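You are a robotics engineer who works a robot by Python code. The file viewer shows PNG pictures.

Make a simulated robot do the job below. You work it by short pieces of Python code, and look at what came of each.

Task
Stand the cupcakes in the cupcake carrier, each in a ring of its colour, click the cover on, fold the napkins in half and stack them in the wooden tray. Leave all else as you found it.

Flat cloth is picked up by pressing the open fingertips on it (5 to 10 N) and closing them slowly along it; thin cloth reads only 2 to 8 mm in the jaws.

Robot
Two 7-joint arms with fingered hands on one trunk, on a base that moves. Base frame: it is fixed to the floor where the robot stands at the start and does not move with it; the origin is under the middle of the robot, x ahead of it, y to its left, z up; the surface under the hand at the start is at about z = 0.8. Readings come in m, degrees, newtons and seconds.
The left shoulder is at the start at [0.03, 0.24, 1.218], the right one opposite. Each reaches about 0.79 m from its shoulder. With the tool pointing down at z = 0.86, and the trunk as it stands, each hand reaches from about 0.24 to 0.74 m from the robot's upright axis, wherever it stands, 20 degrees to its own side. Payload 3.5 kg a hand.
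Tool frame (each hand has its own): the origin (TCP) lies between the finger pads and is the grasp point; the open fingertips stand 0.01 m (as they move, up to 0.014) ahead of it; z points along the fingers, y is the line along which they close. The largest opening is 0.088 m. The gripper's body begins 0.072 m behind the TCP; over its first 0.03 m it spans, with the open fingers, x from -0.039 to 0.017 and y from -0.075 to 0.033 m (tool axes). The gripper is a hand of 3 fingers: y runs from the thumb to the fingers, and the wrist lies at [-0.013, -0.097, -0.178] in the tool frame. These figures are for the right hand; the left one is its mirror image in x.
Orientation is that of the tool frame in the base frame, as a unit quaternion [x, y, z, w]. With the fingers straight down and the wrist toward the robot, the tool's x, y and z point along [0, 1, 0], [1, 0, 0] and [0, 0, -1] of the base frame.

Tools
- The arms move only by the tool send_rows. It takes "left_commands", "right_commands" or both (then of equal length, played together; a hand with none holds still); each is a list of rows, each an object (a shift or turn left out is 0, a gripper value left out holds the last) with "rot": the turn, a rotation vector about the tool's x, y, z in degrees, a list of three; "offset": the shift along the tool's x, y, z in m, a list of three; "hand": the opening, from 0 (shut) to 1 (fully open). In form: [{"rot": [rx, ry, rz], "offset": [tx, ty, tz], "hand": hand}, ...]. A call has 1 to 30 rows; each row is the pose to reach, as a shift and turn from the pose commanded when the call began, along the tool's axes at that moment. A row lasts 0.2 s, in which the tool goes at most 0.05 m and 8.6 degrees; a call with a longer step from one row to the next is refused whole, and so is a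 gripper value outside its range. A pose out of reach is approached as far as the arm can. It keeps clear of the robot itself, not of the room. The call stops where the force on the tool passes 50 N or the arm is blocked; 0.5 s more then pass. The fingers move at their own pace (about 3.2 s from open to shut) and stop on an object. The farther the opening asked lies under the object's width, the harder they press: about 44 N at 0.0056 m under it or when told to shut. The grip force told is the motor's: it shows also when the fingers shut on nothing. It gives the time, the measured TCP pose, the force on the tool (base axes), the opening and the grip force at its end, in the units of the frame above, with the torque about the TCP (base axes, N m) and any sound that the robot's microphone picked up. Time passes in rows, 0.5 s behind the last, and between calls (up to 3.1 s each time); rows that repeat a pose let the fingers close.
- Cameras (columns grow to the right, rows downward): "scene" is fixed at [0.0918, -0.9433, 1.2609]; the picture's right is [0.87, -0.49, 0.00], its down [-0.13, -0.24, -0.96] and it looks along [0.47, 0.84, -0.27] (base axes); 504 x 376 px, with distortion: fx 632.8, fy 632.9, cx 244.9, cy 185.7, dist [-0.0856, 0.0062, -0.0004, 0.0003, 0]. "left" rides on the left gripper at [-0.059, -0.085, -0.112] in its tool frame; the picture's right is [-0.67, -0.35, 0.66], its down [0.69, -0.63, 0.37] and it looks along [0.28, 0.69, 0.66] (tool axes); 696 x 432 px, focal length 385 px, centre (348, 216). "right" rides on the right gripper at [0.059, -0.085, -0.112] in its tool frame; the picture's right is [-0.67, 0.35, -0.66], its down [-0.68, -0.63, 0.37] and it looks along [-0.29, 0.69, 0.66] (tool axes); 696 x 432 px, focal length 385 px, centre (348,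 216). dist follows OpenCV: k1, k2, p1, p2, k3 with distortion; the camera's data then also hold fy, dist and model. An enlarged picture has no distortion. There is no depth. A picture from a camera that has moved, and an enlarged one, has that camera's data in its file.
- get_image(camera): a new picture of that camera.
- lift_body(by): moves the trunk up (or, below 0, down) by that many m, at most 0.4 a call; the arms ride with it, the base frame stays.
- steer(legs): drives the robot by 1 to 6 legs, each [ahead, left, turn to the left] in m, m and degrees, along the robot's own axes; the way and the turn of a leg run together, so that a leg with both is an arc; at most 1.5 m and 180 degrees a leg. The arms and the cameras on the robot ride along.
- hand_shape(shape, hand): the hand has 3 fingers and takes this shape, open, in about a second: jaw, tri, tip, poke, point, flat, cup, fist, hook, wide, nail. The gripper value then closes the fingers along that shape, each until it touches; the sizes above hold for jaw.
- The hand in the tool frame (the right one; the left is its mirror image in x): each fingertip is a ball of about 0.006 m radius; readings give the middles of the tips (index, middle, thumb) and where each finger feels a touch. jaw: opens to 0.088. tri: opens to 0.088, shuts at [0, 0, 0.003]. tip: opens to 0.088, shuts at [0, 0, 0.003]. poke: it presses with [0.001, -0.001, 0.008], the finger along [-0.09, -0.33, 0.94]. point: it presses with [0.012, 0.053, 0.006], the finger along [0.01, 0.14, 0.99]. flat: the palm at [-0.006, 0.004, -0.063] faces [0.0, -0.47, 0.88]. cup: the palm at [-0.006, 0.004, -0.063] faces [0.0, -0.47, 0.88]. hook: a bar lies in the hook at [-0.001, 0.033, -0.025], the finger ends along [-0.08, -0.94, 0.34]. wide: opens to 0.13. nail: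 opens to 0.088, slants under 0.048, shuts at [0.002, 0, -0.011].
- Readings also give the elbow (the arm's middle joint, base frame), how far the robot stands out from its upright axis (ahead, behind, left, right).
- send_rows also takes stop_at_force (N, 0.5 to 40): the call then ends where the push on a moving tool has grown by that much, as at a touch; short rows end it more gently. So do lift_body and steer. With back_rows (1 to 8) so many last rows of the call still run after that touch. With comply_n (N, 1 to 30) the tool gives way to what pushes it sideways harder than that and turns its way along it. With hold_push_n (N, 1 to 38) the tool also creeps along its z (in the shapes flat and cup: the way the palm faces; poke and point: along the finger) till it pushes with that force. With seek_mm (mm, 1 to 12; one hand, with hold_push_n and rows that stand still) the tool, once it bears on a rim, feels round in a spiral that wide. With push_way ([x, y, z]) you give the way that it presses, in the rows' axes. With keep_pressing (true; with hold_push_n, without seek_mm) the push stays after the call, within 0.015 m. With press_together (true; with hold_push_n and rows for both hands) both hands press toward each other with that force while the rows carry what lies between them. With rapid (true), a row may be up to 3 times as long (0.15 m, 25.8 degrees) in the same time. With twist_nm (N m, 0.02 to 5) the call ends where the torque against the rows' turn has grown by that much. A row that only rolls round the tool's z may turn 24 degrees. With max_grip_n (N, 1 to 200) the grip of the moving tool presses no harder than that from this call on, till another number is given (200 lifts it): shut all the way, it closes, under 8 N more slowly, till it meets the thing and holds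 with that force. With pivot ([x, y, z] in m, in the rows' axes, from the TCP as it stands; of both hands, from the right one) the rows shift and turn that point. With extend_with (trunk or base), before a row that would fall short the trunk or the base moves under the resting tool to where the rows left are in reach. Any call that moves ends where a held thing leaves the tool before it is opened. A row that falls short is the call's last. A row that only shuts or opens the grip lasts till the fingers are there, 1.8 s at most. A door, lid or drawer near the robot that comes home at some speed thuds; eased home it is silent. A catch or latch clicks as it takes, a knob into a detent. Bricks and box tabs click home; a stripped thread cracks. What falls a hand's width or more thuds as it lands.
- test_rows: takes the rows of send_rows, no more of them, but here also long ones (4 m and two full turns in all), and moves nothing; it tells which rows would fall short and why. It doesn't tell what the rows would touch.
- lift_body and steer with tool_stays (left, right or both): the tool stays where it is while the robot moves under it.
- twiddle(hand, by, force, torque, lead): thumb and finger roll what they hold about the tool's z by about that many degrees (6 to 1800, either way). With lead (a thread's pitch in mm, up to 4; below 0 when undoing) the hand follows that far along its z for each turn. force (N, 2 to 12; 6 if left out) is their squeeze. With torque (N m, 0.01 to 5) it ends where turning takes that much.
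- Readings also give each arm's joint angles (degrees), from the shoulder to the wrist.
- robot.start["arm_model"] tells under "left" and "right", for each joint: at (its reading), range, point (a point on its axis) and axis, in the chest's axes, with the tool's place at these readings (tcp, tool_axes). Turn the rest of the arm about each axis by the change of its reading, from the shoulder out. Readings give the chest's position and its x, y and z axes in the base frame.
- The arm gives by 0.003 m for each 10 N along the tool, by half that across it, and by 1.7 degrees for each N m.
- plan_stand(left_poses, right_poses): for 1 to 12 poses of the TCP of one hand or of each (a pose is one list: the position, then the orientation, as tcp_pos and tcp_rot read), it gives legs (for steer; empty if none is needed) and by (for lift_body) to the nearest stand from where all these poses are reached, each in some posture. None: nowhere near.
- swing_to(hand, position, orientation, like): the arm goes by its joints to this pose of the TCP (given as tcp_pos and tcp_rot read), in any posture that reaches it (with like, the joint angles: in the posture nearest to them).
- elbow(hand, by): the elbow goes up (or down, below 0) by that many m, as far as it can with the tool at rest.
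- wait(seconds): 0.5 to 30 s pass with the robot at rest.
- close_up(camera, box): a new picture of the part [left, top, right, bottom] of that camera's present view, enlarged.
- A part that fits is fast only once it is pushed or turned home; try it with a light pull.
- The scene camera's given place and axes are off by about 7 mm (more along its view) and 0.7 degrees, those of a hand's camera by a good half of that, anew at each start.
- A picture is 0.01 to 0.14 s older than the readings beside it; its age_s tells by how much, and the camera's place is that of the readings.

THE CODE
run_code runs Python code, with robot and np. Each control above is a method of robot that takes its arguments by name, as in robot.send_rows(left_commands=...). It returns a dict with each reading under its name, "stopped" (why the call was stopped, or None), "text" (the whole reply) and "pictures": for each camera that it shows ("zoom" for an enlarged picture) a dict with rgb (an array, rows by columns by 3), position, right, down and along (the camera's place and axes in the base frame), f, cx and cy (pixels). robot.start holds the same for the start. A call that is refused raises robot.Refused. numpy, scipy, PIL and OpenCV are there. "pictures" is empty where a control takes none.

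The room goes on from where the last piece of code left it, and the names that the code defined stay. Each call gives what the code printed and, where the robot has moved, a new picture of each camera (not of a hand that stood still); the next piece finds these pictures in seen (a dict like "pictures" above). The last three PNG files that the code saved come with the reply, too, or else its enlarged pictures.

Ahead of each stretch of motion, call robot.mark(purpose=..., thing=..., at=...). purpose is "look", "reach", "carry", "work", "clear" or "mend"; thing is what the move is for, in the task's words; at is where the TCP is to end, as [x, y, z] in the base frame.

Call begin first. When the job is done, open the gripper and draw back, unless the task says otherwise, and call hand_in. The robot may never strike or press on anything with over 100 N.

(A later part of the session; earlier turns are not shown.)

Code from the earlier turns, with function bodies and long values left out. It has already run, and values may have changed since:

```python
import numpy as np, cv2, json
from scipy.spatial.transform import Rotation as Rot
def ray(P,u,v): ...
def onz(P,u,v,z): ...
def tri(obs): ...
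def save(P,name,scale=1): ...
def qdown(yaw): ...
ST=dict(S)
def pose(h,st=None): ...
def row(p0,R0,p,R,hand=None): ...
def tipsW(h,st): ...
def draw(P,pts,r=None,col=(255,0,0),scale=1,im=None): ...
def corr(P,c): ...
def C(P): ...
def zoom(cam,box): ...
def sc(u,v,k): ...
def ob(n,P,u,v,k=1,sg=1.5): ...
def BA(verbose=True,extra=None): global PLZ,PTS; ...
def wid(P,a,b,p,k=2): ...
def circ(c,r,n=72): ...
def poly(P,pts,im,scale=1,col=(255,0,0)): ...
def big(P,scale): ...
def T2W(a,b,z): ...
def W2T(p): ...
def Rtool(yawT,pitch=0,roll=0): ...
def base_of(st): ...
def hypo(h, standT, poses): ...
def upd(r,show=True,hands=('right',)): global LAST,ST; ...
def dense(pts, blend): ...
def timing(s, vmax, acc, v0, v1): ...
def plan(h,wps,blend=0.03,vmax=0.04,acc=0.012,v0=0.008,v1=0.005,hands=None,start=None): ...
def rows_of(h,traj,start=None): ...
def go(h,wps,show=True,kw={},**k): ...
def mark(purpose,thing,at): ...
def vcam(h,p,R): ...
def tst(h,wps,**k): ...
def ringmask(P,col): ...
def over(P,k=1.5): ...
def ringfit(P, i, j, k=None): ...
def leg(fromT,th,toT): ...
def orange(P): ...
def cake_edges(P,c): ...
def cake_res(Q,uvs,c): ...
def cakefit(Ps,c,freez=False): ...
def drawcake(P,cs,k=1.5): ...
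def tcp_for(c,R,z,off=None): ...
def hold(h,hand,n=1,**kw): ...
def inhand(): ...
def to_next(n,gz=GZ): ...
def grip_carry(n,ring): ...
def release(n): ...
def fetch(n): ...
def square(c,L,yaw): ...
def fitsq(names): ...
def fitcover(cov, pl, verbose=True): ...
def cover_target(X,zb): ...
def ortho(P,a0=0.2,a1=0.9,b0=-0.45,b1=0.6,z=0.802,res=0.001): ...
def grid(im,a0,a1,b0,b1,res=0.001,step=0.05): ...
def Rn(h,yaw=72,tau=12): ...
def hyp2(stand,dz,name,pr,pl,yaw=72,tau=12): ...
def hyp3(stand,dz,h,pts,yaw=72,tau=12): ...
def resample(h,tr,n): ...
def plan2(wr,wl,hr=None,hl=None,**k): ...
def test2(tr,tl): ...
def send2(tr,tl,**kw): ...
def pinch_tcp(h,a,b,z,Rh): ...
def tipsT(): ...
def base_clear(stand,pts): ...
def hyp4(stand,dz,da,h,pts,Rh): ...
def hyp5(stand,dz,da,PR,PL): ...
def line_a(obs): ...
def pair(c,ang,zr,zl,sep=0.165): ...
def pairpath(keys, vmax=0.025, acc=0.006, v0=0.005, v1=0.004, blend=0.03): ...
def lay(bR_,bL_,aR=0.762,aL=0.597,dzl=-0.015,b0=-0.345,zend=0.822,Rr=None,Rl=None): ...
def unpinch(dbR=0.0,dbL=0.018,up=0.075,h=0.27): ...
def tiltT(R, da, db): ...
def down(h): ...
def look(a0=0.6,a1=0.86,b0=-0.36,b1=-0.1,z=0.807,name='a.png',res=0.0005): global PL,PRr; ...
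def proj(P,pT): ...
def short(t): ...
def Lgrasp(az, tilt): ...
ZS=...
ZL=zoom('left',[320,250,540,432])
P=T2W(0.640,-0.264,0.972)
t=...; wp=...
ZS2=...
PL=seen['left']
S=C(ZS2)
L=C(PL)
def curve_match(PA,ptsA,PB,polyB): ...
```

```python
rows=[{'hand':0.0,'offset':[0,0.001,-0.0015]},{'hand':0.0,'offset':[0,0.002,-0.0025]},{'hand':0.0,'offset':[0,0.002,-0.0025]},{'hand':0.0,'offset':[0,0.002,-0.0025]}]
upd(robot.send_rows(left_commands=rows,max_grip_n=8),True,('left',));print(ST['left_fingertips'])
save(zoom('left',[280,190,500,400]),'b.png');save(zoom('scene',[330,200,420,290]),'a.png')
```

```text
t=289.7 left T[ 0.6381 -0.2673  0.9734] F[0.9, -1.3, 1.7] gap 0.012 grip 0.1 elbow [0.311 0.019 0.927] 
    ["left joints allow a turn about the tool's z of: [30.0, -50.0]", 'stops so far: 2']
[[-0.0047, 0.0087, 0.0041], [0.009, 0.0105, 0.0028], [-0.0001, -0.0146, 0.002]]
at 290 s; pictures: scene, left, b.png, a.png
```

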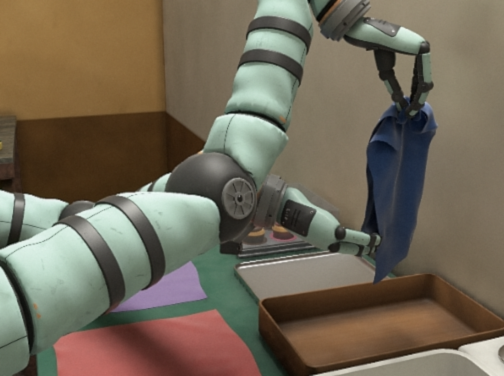

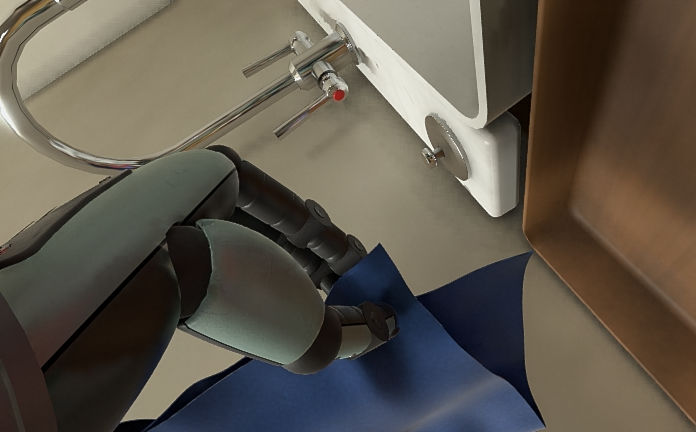

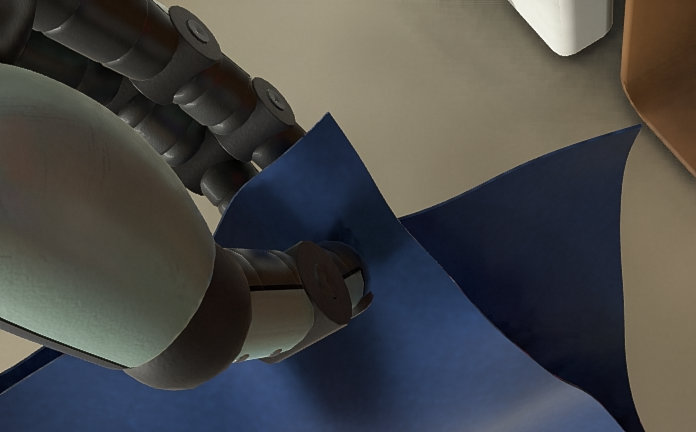

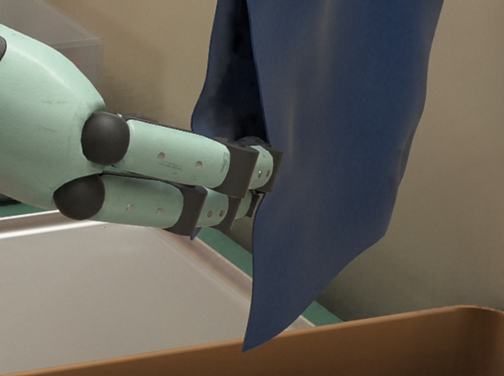

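```python
upd(robot.send_rows(left_commands=[{'hand':0.0}]*2,max_grip_n=8),True,('left',));print(ST['left_fingertips'],ST.get('left_touch'))
save(zoom('left',[280,190,500,400]),'b.png');save(zoom('scene',[330,200,420,290]),'a.png')
```

```text
t=291.8 left T[ 0.6381 -0.2673  0.9734] F[0.8, -1.3, 1.8] gap 0.0 grip 8.2 elbow [0.311 0.019 0.927] 
    ["left joints allow a turn about the tool's z of: [30.0, -50.0]", 'stops so far: 2']
[[-0.0048, 0.0041, 0.0047], [0.0098, -0.0003, 0.0037], [-0.0007, -0.0067, 0.0038]] [None, None, [-0.0011, -0.006, 0.0068]]
at 292 s; pictures: scene, left, b.png, a.png
```

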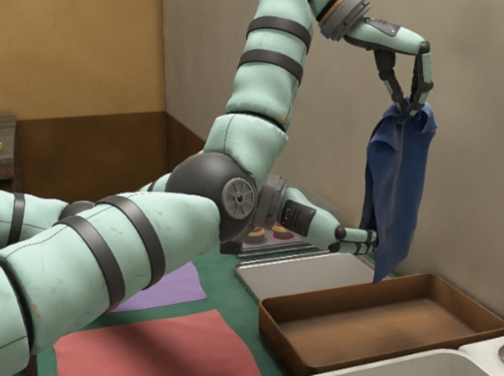

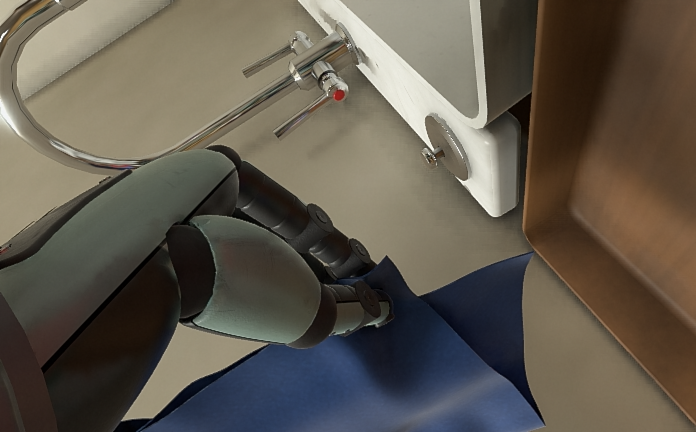

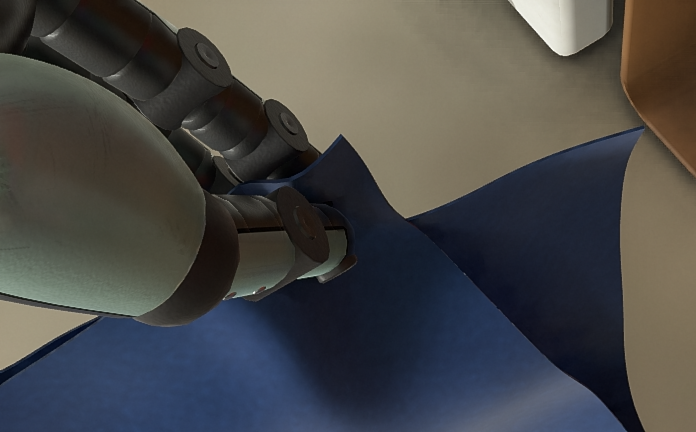

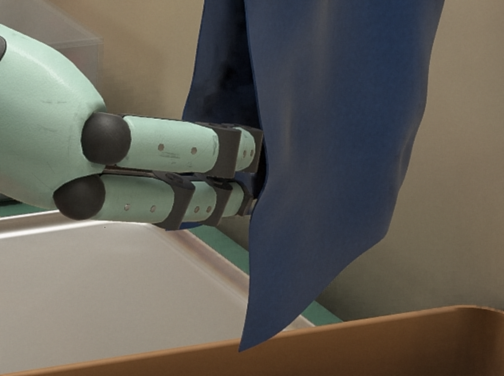

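```python
pR,RR_=pose('right');pL,RL_=pose('left')
K=[(T2W(0.715,-0.275,1.14),tiltT(Rtool(5),18,0),T2W(0.60,-0.26,1.0),Lgrasp(8,55)),
   (T2W(0.74,-0.275,1.135),tiltT(Rtool(45),22,0),T2W(0.565,-0.26,1.07),Lgrasp(8,35)),
   (T2W(0.745,-0.27,1.13),tiltT(Rtool(65),25,0),T2W(0.552,-0.26,1.135),Lgrasp(8,15))]
tr,tl=pairpath(K,vmax=0.03,acc=0.006)
t=test2(tr,tl);print(t,[round(float(np.linalg.norm(a[0]-b[0])),3) for a,b in zip(tr,tl)][::3])
if 'every' in t[1][0]:
    mark('mend','blue napkin',K[-1][2])
    send2(tr,tl)
    ZS=zoom('scene',[250,70,504,330]);save(ZS,'a.png',1.5)
```

```text
(23, ['every row is in reach']) [0.173, 0.175, 0.178, 0.181, 0.184, 0.186, 0.19, 0.193]
t=297.5 right T[ 0.7445 -0.2693  1.1304] F[-0.8, 0.7, 1.2] gap 0.0 grip 12.5 elbow [ 0.445 -0.432  1.082] 
t=297.5 left T[ 0.5518 -0.2588  1.1347] F[0.8, -0.8, 0.0] gap 0.0 grip 7.4 elbow [ 0.308 -0.043  1.136] 
    ["left joints allow a turn about the tool's z of: [0.0, -110.0]", "right joints allow a turn about the tool's z of: [50.0, -10.0]", 'stops so far: 2']
at 298 s; pictures: scene, right, left, a.png
```

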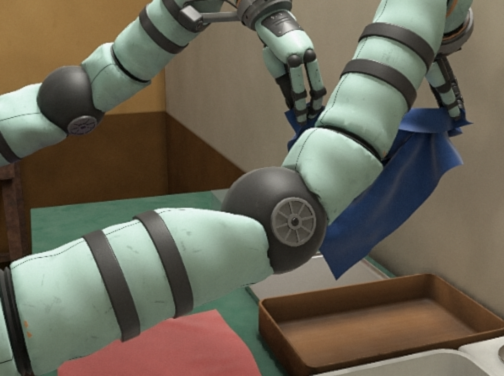

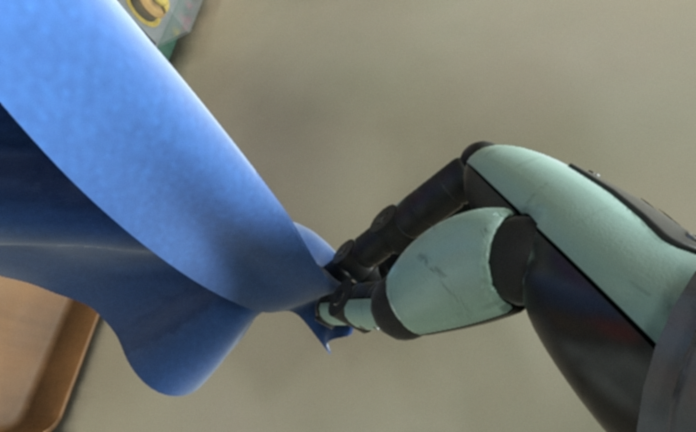

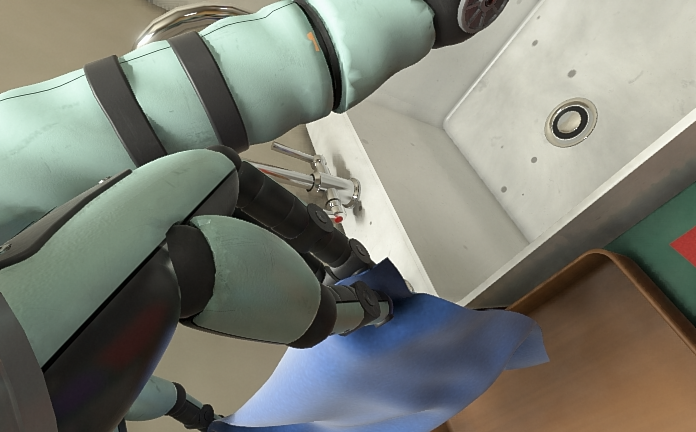

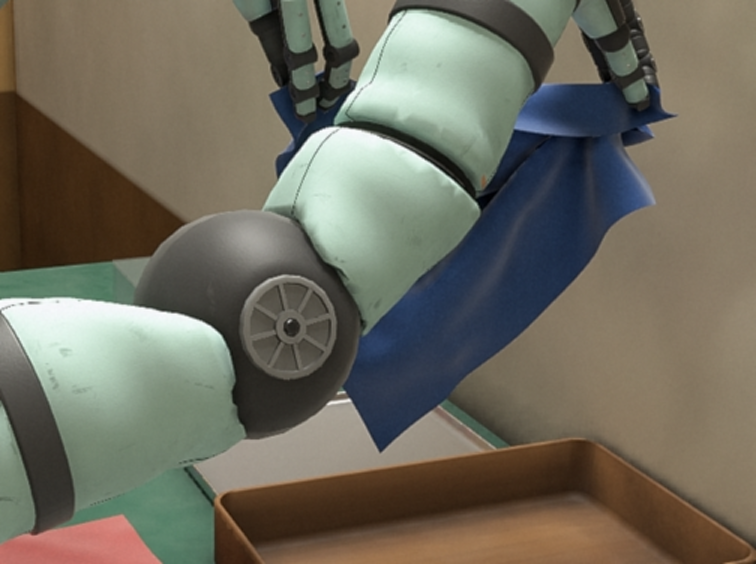

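```python
pR,RR_=pose('right');pL,RL_=pose('left')
K1=[(T2W(0.70,-0.31,1.12),tiltT(Rtool(45),15,0),T2W(0.535,-0.215,1.15),Lgrasp(0,18)),
    (T2W(0.635,-0.32,1.09),Lgrasp(112,20),T2W(0.53,-0.18,1.165),Lgrasp(-8,22))]
K2=[(T2W(0.575,-0.29,1.045),Lgrasp(105,42),T2W(0.53,-0.17,1.185),Lgrasp(-10,24)),
    (T2W(0.555,-0.235,1.02),Lgrasp(100,62),T2W(0.53,-0.17,1.195),Lgrasp(-10,25))]
for k in K1+K2:print(round(float(np.linalg.norm(k[0]-k[2])),3))
tr,tl=pairpath(K1,vmax=0.03,acc=0.006);print(test2(tr,tl))
tr,tl=pairpath(K1+K2,vmax=0.03,acc=0.006);print(test2(tr,tl))
print(W2T(np.array(ST['chest position'])),ST['trunk travel left (down, up)'])
```

```text
0.193
0.19
0.19
0.188
(15, ['every row is in reach'])
(22, ['every row is in reach'])
[ 0.032  -0.2541  1.018 ] [-0.107, 0.347]
at 298 s; pictures: scene
```

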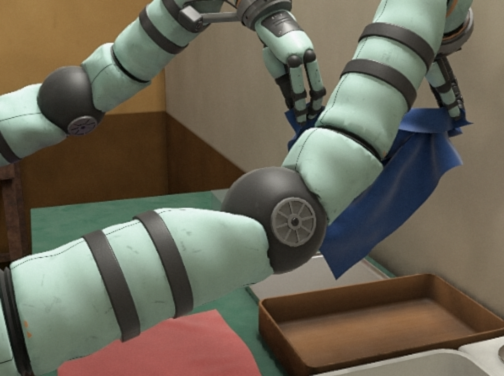

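```python
tr,tl=pairpath(K1,vmax=0.03,acc=0.006)
mark('mend','blue napkin',K2[-1][0])
send2(tr,tl);print(ST['right_joint angles'])
```

```text
t=300.9 right T[ 0.6347 -0.3204  1.089 ] F[-0.6, 2.1, 0.1] gap 0.0 grip 13.0 elbow [ 0.445 -0.525  1.015] 
t=300.9 left T[ 0.5292 -0.1798  1.1648] F[0.9, -1.6, 0.3] gap 0.0 grip 7.4 elbow [0.309 0.018 1.13 ] 
    ["left joints allow a turn about the tool's z of: [20.0, -180.0]", "right joints allow a turn about the tool's z of: [90.0, -80.0]", 'stops so far: 2']
[91.4, 48.6, -4.1, 82.1, 114.8, -138.3, 85.2]
at 301 s; pictures: scene, right, left
```

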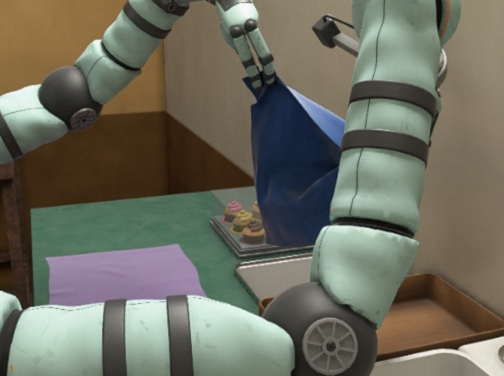

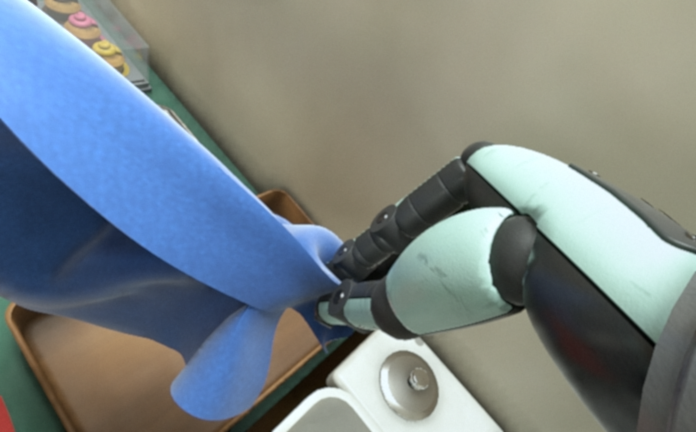

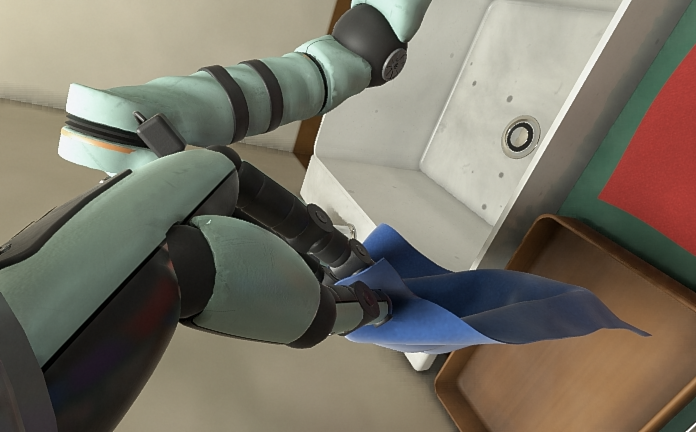

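```python
upd(robot.lift_body(by=0.11,tool_stays='both'),True,('right','left'))
tr,tl=pairpath(K2,vmax=0.025,acc=0.006);t=test2(tr,tl);print(t)
if 'every' in t[1][0]:
    send2(tr,tl);print(ST['right_joint angles'])
```

```text
t=303.5 right T[ 0.6353 -0.3205  1.088 ] F[-2.1, 0.6, 0.8] gap 0.0 grip 12.8 elbow [ 0.386 -0.514  1.051] 
t=303.5 left T[ 0.5302 -0.18    1.1637] F[0.1, -1.7, 0.8] gap 0.0 grip 7.5 elbow [0.277 0.018 1.164] 
    ['stops so far: 2']
(11, ['every row is in reach'])
t=306.1 right T[ 0.5538 -0.2352  1.0219] F[-0.8, -1.2, 4.4] gap 0.0 grip 12.9 elbow [ 0.282 -0.481  0.901] 
t=306.1 left T[ 0.5294 -0.1693  1.1949] F[0.7, -2.1, -4.5] gap 0.0 grip 8.8 elbow [0.276 0.023 1.181] 
    ["left joints allow a turn about the tool's z of: [30.0, -140.0]", "right joints allow a turn about the tool's z of: [70.0, -130.0]", 'stops so far: 2']
[40.4, 13.2, 10.1, 106.9, 76.6, -93.9, 75.6]
at 306 s; pictures: scene, right, left
```

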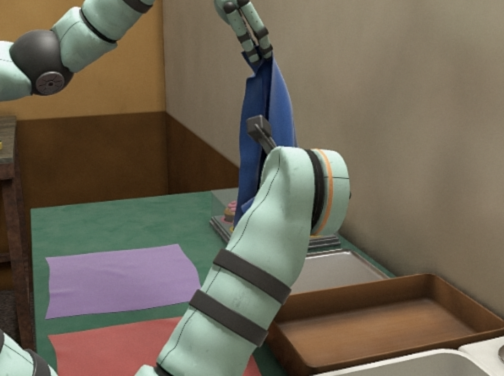

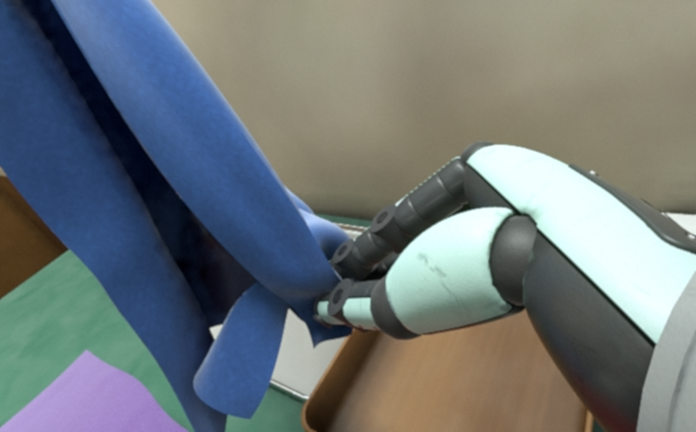

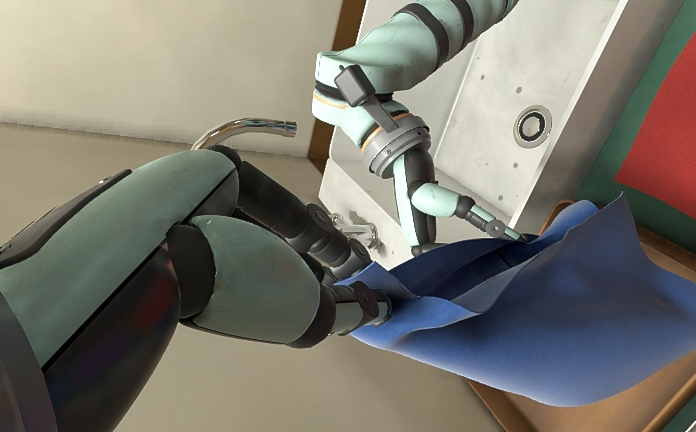

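```python
hold('right',0.5,1)
upd(robot.elbow(hand='right',by=0.07),True,('right','left'));print(ST['right_joint angles'])
PL=robot.get_image(camera='left')['pictures']['left'];PL['cam']='left'
```

```text
t=309.1 right T[ 0.5551 -0.2354  1.0224] F[-1.5, -2.1, -0.2] gap 0.044 grip 0.0 elbow [ 0.284 -0.482  0.902] 
    ["right joints allow a turn about the tool's z of: [110.0, -130.0]", 'stops so far: 2']
t=310.4 right T[ 0.555  -0.2358  1.0221] F[-1.8, -1.7, -1.0] gap 0.044 grip 0.0 elbow [ 0.313 -0.604  0.968] 
t=310.4 left T[ 0.529  -0.1692  1.1963] F[0.3, -0.3, 1.0] gap 0.0 grip 8.8 elbow [0.274 0.024 1.182] 
    ['stops so far: 2']
[41.6, 43.0, -14.4, 106.5, 79.4, -61.3, 82.8]
at 310 s; pictures: scene, right
```

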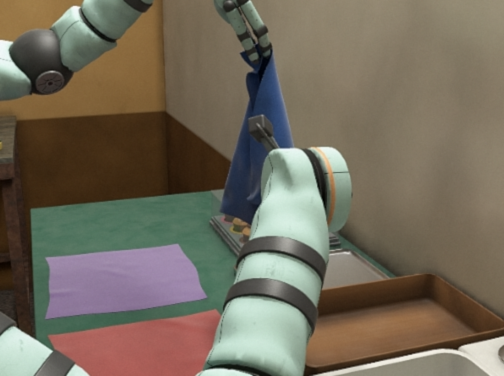

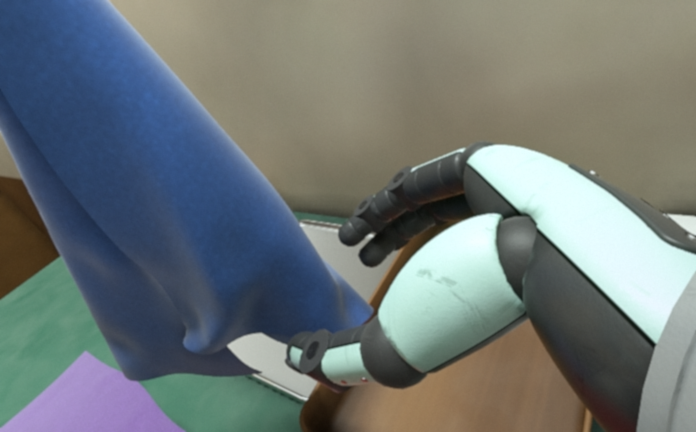

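```python
PL=robot.get_image(camera='left')['pictures']['left'];PL['cam']='left'
PRr=robot.get_image(camera='right')['pictures']['right'];PRr['cam']='right'
save(PL,'a.png',1.5);save(PRr,'b.png',1.5);ZS=zoom('scene',[170,30,370,280]);save(ZS,'c.png',1.5)
```

```text
at 313 s; pictures: a.png, b.png, c.png
```

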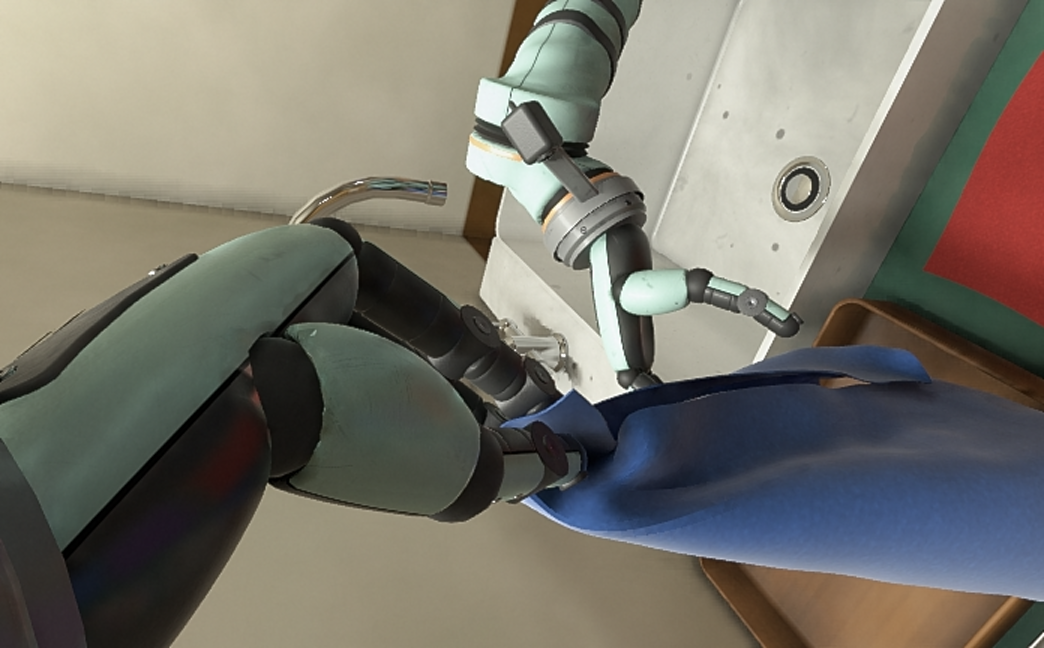

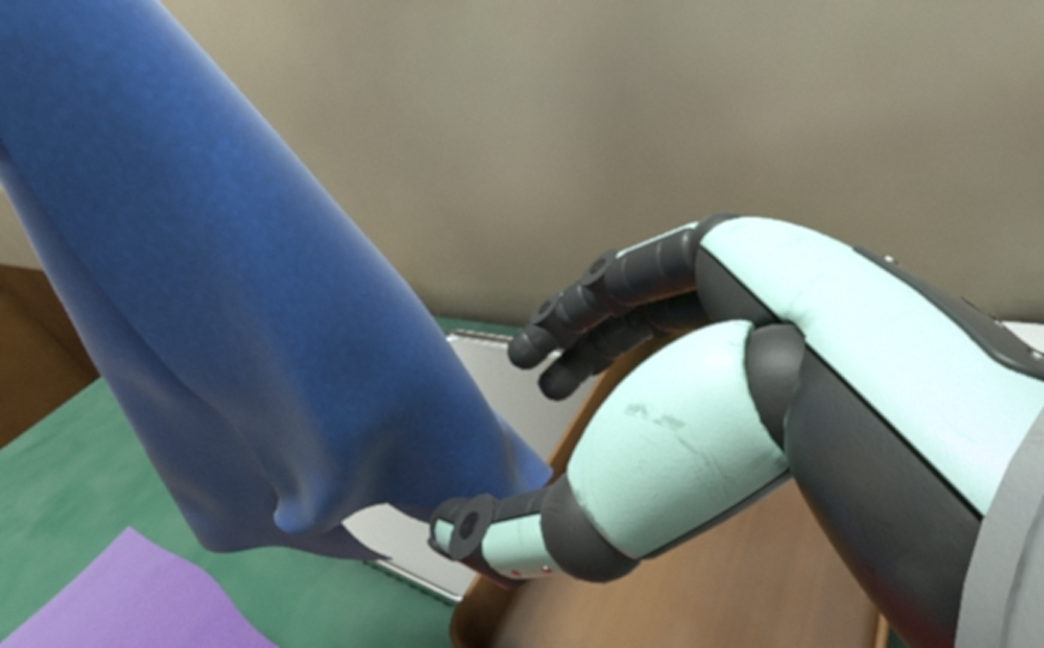

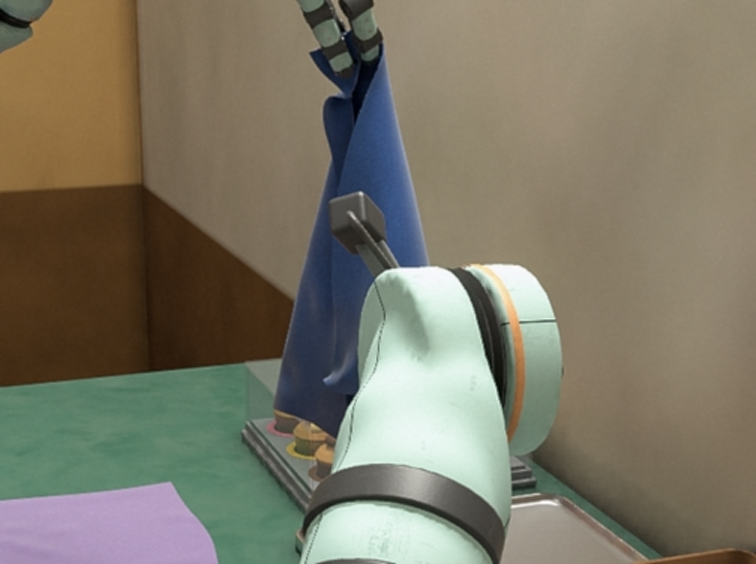

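```python
ZR=zoom('right',[60,240,300,400]);save(ZR,'a.png',1.5)
ZL=zoom('left',[480,190,696,330]);save(ZL,'b.png',1.5)
ZS2=zoom('scene',[205,165,285,245]);save(ZS2,'c.png',1.5)
S=C(ZS);L=C(PL);Rr=C(PRr)
p,e=tri([(S,*sc(324,382,1.5)),(Rr,*sc(276,520,1.5))]);print('TF',W2T(p).round(3),e)
def pj(P,p):
    w=p-P['position'];z=w@P['along'];return np.round([P['cx']+P['f']*(w@P['right'])/z,P['cy']+P['f']*(w@P['down'])/z])
print(pj(L,p)*1.5,pj(C(ZL),p)*1.5)
p,e=tri([(S,*sc(273,408,1.5)),(Rr,*sc(206,549,1.5))]);print('inner fold',W2T(p).round(3),e)
```

```text
TF [ 0.51  -0.185  1.018] [0.0003, 0.0003]
[909.  349.5] [625.5 198. ]
inner fold [ 0.499 -0.123  0.983] [0.001, 0.001]
at 313 s; pictures: a.png, b.png, c.png
```

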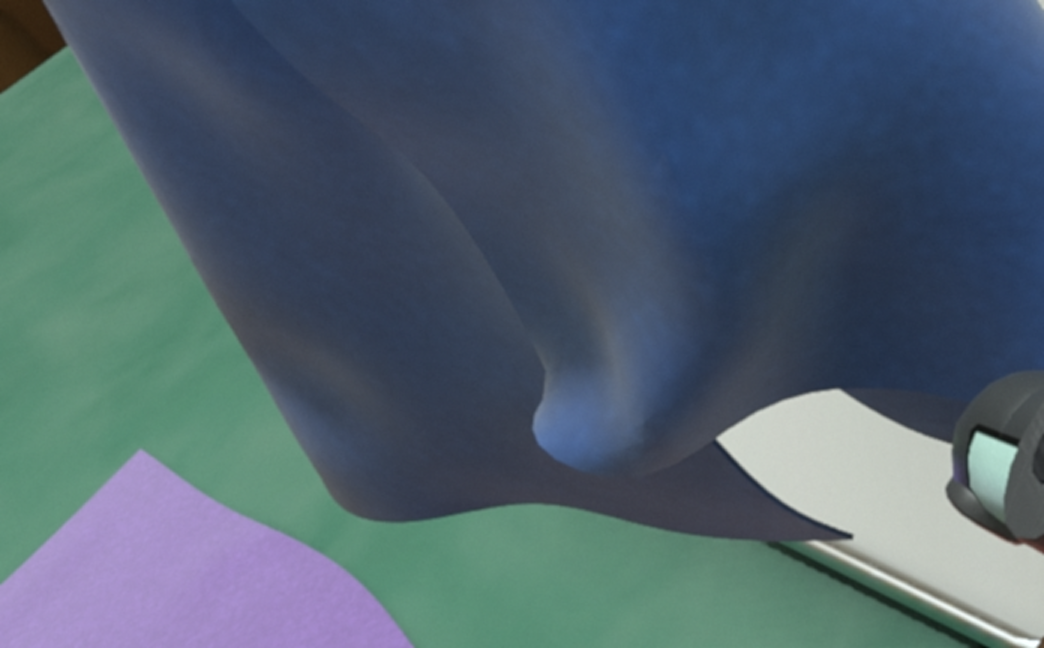

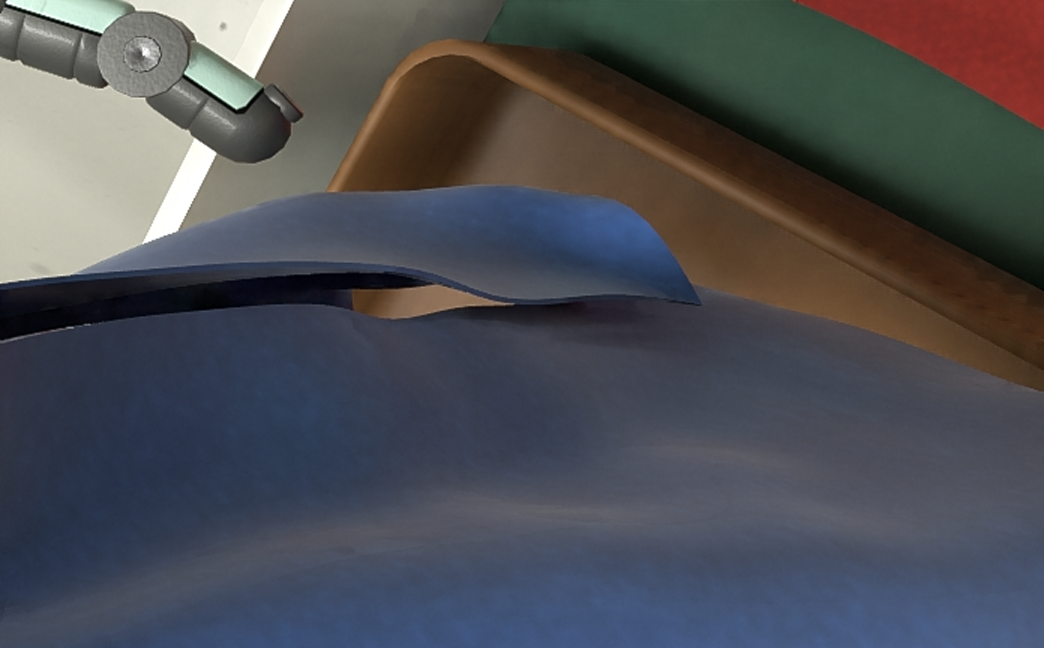

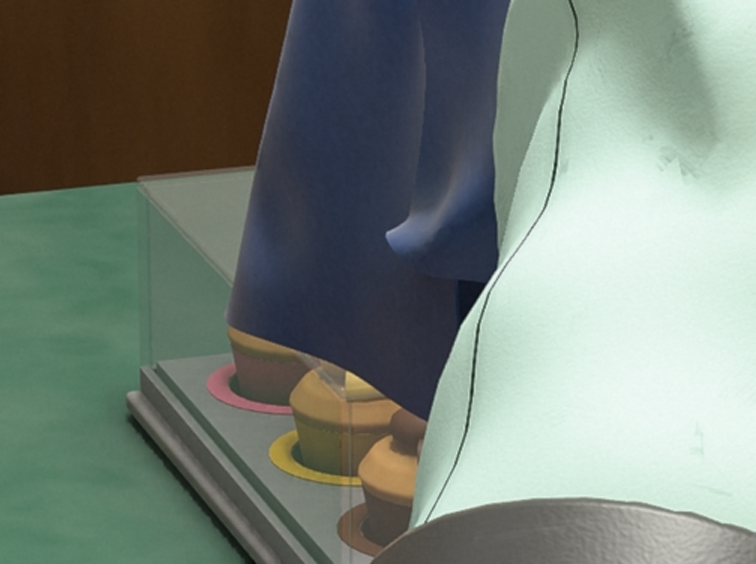

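```python
pR,RR_=pose('right');pL,RL_=pose('left')
for q,az,tl_ in[((0.49,-0.16,1.18),25,-25),((0.47,-0.16,1.18),25,-25),((0.47,-0.16,1.18),30,-20),((0.45,-0.15,1.18),30,-20)]:
    tr,tl=plan2([(T2W(0.54,-0.285,1.025),Lgrasp(100,62)),(T2W(0.52,-0.295,1.02),Lgrasp(100,62))],[(T2W(*q),Lgrasp(az,tl_))],vmax=0.022,acc=0.005)
    t=test2(tr,tl);print(q,az,tl_,t)
    if 'every' in t[1][0]:break
if 'every' in t[1][0]:
    mark('mend','blue napkin',T2W(*q))
    send2(tr,tl)
    ZS=zoom('scene',[130,30,330,280]);save(ZS,'c.png',1.5)
```

```text
(0.49, -0.16, 1.18) 25 -25 (18, ['every row is in reach'])
t=317.4 right T[ 0.5201 -0.2947  1.0193] F[-1.8, -0.2, -1.5] gap 0.044 grip 0.1 elbow [ 0.273 -0.661  0.97 ] 
t=317.4 left T[ 0.4902 -0.1607  1.1801] F[-0.4, 0.4, 0.9] gap 0.0 grip 8.2 elbow [0.272 0.02  1.208] 
    ["left joints allow a turn about the tool's z of: [10.0, -110.0]", "right joints allow a turn about the tool's z of: [110.0, -110.0]", 'stops so far: 2']
at 317 s; pictures: scene, right, left, c.png
```

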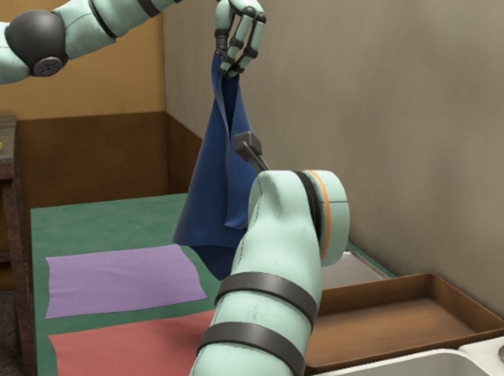

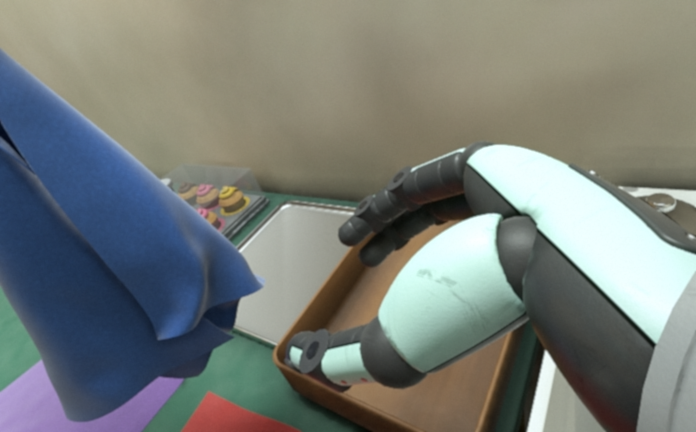

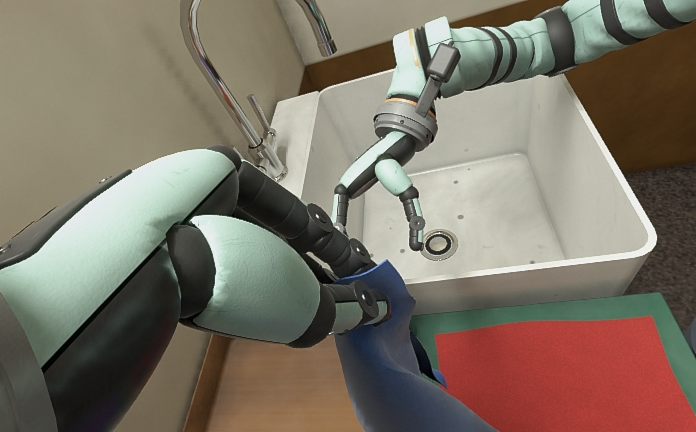

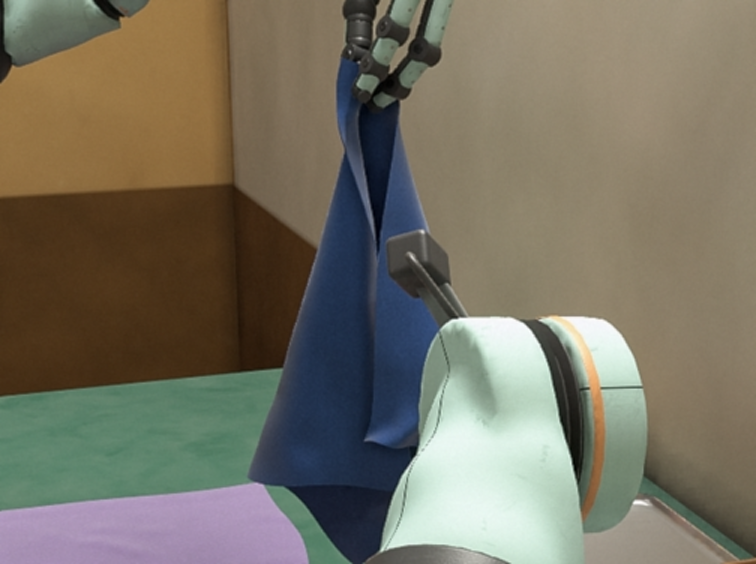

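```python
ZR=zoom('right',[50,220,290,432]);save(ZR,'a.png',1.5)
ZL=zoom('left',[380,300,500,432]);save(ZL,'b.png',1.5)
ZS2=zoom('scene',[165,195,265,290]);save(ZS2,'c.png',1.5)
PRr=seen['right'];PRr['cam']='right';S=C(ZS);Rr=C(PRr)
p,e=tri([(S,*sc(365,440,1.5)),(Rr,159,339)]);print('TF',W2T(p).round(3),e)
```

```text
TF [ 0.478 -0.192  0.989] [0.0001, 0.0001]
at 318 s; pictures: a.png, b.png, c.png
```

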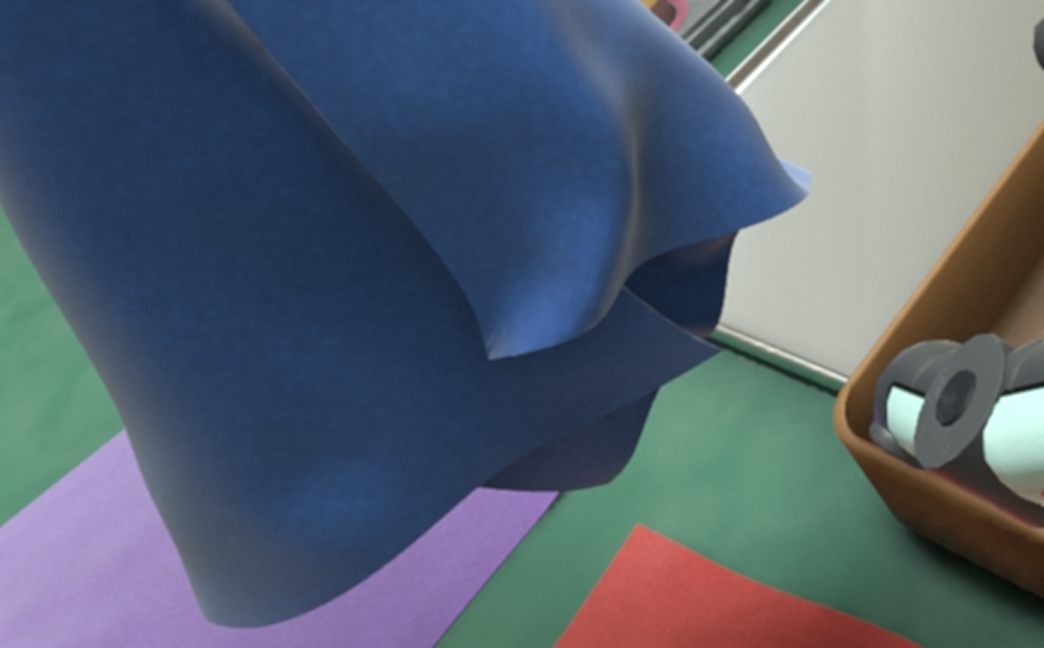

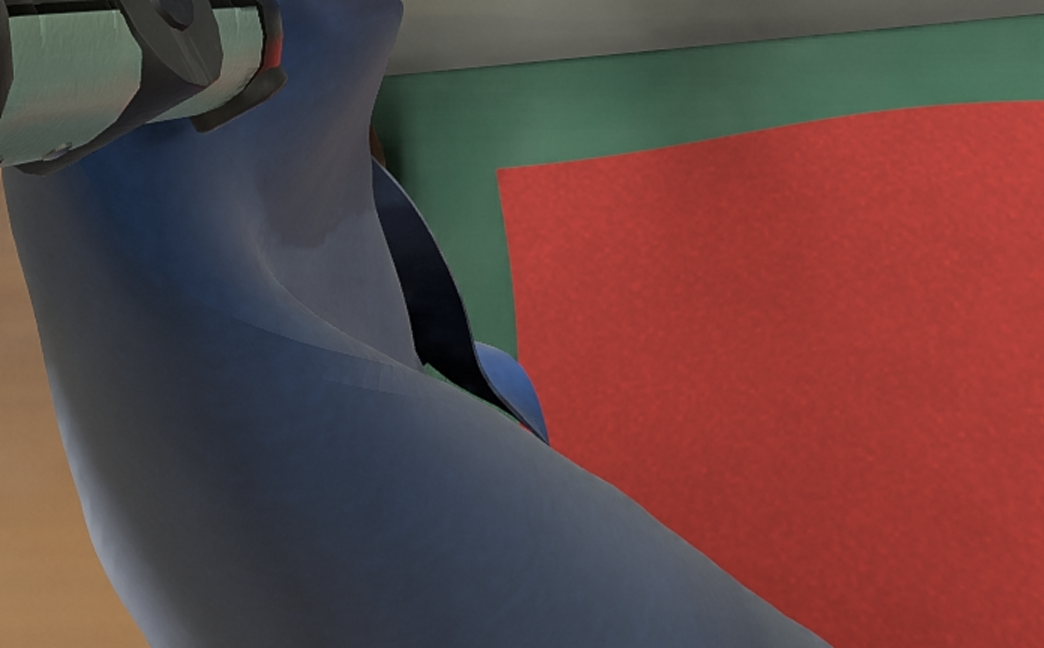

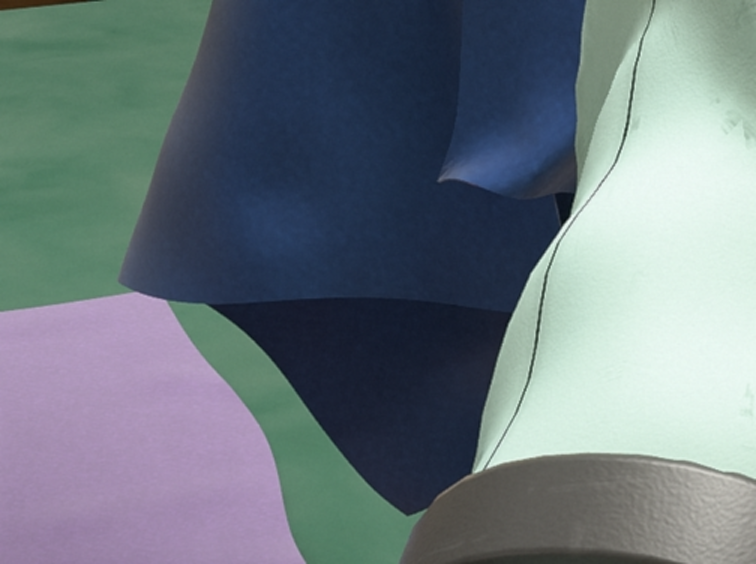

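```python
S=C(ZS2);Rr=C(ZR);S1=C(ZS)
def cm(PA,ptsA,PB,polyB,k=1.5):
    out=[]
    pb=np.array([sc(*p,k) for p in polyB],float);d=np.r_[0,np.cumsum(np.linalg.norm(np.diff(pb,axis=0),axis=1))];ts=np.linspace(0,d[-1],200)
    for a in ptsA:
        best=min(((tri([(PA,*sc(*a,k)),(PB,np.interp(t,d,pb[:,0]),np.interp(t,d,pb[:,1]))])) for t in ts),key=lambda r:r[1][0])
        print('  ',a,W2T(best[0]).round(3),best[1]);out.append(W2T(best[0]))
    return np.array(out)
print('free edge');FE=cm(S,[(438,181),(450,155),(458,120),(461,60),(463,0)],Rr,[(489,358),(478,325),(455,275),(420,230),(350,150),(290,80),(230,0)])
print('flap hem');FH=cm(S,[(470,184),(500,194),(525,199),(550,194),(575,192)],Rr,[(489,358),(550,345),(590,330),(610,305),(630,275),(670,250),(735,232),(790,208),(810,190)])
print('inner hem');IH=cm(S,[(150,295),(220,303),(300,299),(380,297),(450,303),(510,311)],Rr,[(215,624),(250,628),(300,615),(380,570),(480,487),(560,440),(660,385),(720,350)])
```

```text
free edge
   (438, 181) [ 0.48  -0.189  0.987] [0.0004, 0.0004]
   (450, 155) [ 0.478 -0.206  0.999] [0.0007, 0.0007]
   (458, 120) [ 0.474 -0.225  1.013] [0.0003, 0.0003]
   (461, 60) [ 0.483 -0.199  1.017] [0.0, 0.0]
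   (463, 0) [ 0.483 -0.201  1.031] [0.0, 0.0]
flap hem
   (470, 184) [ 0.484 -0.2    0.99 ] [0.0, 0.0]
   (500, 194) [ 0.49  -0.204  0.988] [0.0, 0.0]
   (525, 199) [ 0.496 -0.202  0.986] [0.0, 0.0]
   (550, 194) [ 0.502 -0.2    0.985] [0.0, 0.0]
   (575, 192) [ 0.507 -0.202  0.986] [0.0, 0.0]
inner hem
   (150, 295) [ 0.428 -0.142  0.95 ] [0.0001, 0.0001]
   (220, 303) [ 0.439 -0.159  0.953] [0.0001, 0.0001]
   (300, 299) [ 0.455 -0.17   0.956] [0.0, 0.0]
   (380, 297) [ 0.471 -0.177  0.957] [0.0001, 0.0001]
   (450, 303) [ 0.484 -0.186  0.957] [0.0, 0.0]
   (510, 311) [ 0.495 -0.192  0.957] [0.0001, 0.0001]
at 318 s; pictures: none, as the robot has not moved
```

```python
pR,RR_=pose('right');pL,RL_=pose('left')
q=(0.50,-0.15,1.18)
tr,tl=plan2([(T2W(0.535,-0.295,1.02),Lgrasp(88,68))],[(T2W(0.495,-0.155,1.18),Lgrasp(65,-25)),(T2W(*q),Lgrasp(103,-25))],hr=[0.27],vmax=0.028,acc=0.005,v0=0.004,v1=0.003)
t=test2(tr,tl);print(t)
if 'every' in t[1][0]:
    mark('mend','blue napkin',T2W(*q))
    send2(tr,tl)
    ZS=zoom('scene',[130,30,330,280]);save(ZS,'c.png',1.5)
```

```text
(21, ['every row is in reach'])
t=322.9 right T[ 0.5354 -0.2954  1.0194] F[-2.2, -0.1, -1.6] gap 0.0224 grip 0.1 elbow [ 0.255 -0.643  0.936] 
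t=322.9 left T[ 0.5    -0.15    1.1799] F[0.0, 0.3, 1.0] gap 0.0 grip 7.9 elbow [0.237 0.122 1.205] 
    ["left joints allow a turn about the tool's z of: [130.0, -80.0]", "right joints allow a turn about the tool's z of: [120.0, -20.0]", 'stops so far: 2']
at 323 s; pictures: scene, right, left, c.png
```

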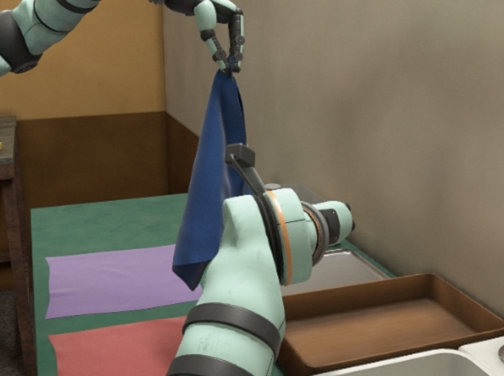

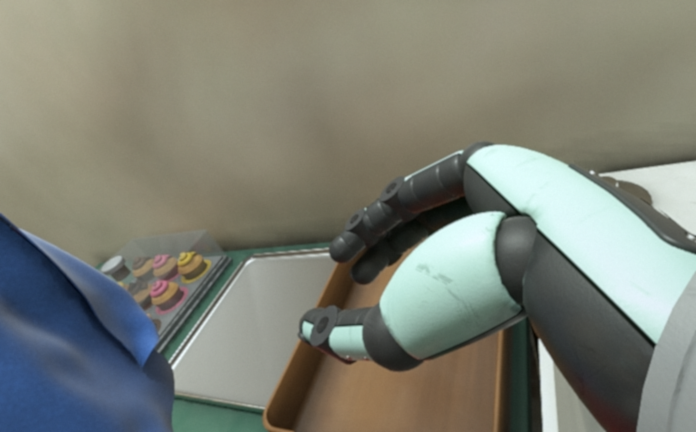

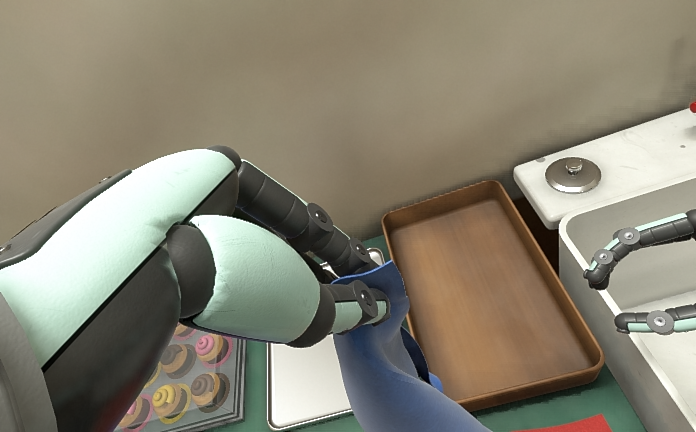

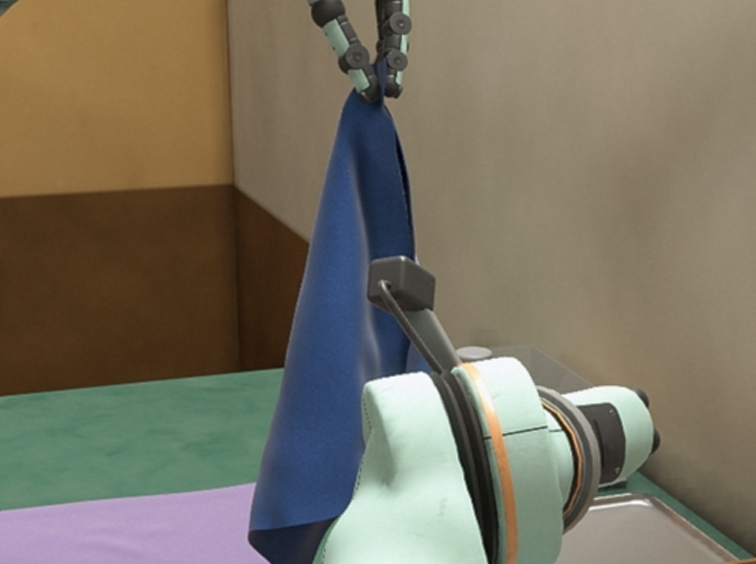

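```python
def rotT(p,c0,c1,ang):
    return np.array(c1)+Rot.from_euler('z',ang,degrees=True).apply(np.array(p)-np.array(c0))
c0=[0.4902,-0.1607,1.1801];c1=[0.5,-0.15,1.18]
pts={'TF':(0.479,-0.191,0.988),'edge1':(0.481,-0.2,1.003),'edge2':(0.483,-0.2,1.017),'edge3':(0.483,-0.201,1.031),'hem1':(0.49,-0.204,0.988),'hem2':(0.507,-0.202,0.986),'in1':(0.455,-0.17,0.956),'in2':(0.484,-0.186,0.957)}
ZR=zoom('right',[20,220,240,432]);ZL=zoom('left',[380,300,500,432])
ims=[]
for Z in(ZR,ZL):
    im=Z['rgb'].copy()
    for n,p in pts.items():
        w=rotT(p,c0,c1,78);u=pj(C(Z),T2W(*w));cv2.circle(im,(int(u[0]),int(u[1])),2,(255,255,0),-1);cv2.putText(im,n,(int(u[0])+4,int(u[1])),0,0.35,(255,255,0),1)
        if Z is ZR:print(n,w.round(3))
    ims.append(im)
save(ims[0],'a.png',1.5);save(ims[1],'b.png',1.5)
```

```text
TF [ 0.527 -0.167  0.988]
edge1 [ 0.537 -0.167  1.003]
edge2 [ 0.537 -0.165  1.017]
edge3 [ 0.538 -0.165  1.031]
hem1 [ 0.542 -0.159  0.988]
hem2 [ 0.544 -0.142  0.986]
in1 [ 0.502 -0.186  0.956]
in2 [ 0.523 -0.161  0.957]
at 323 s; pictures: a.png, b.png
```

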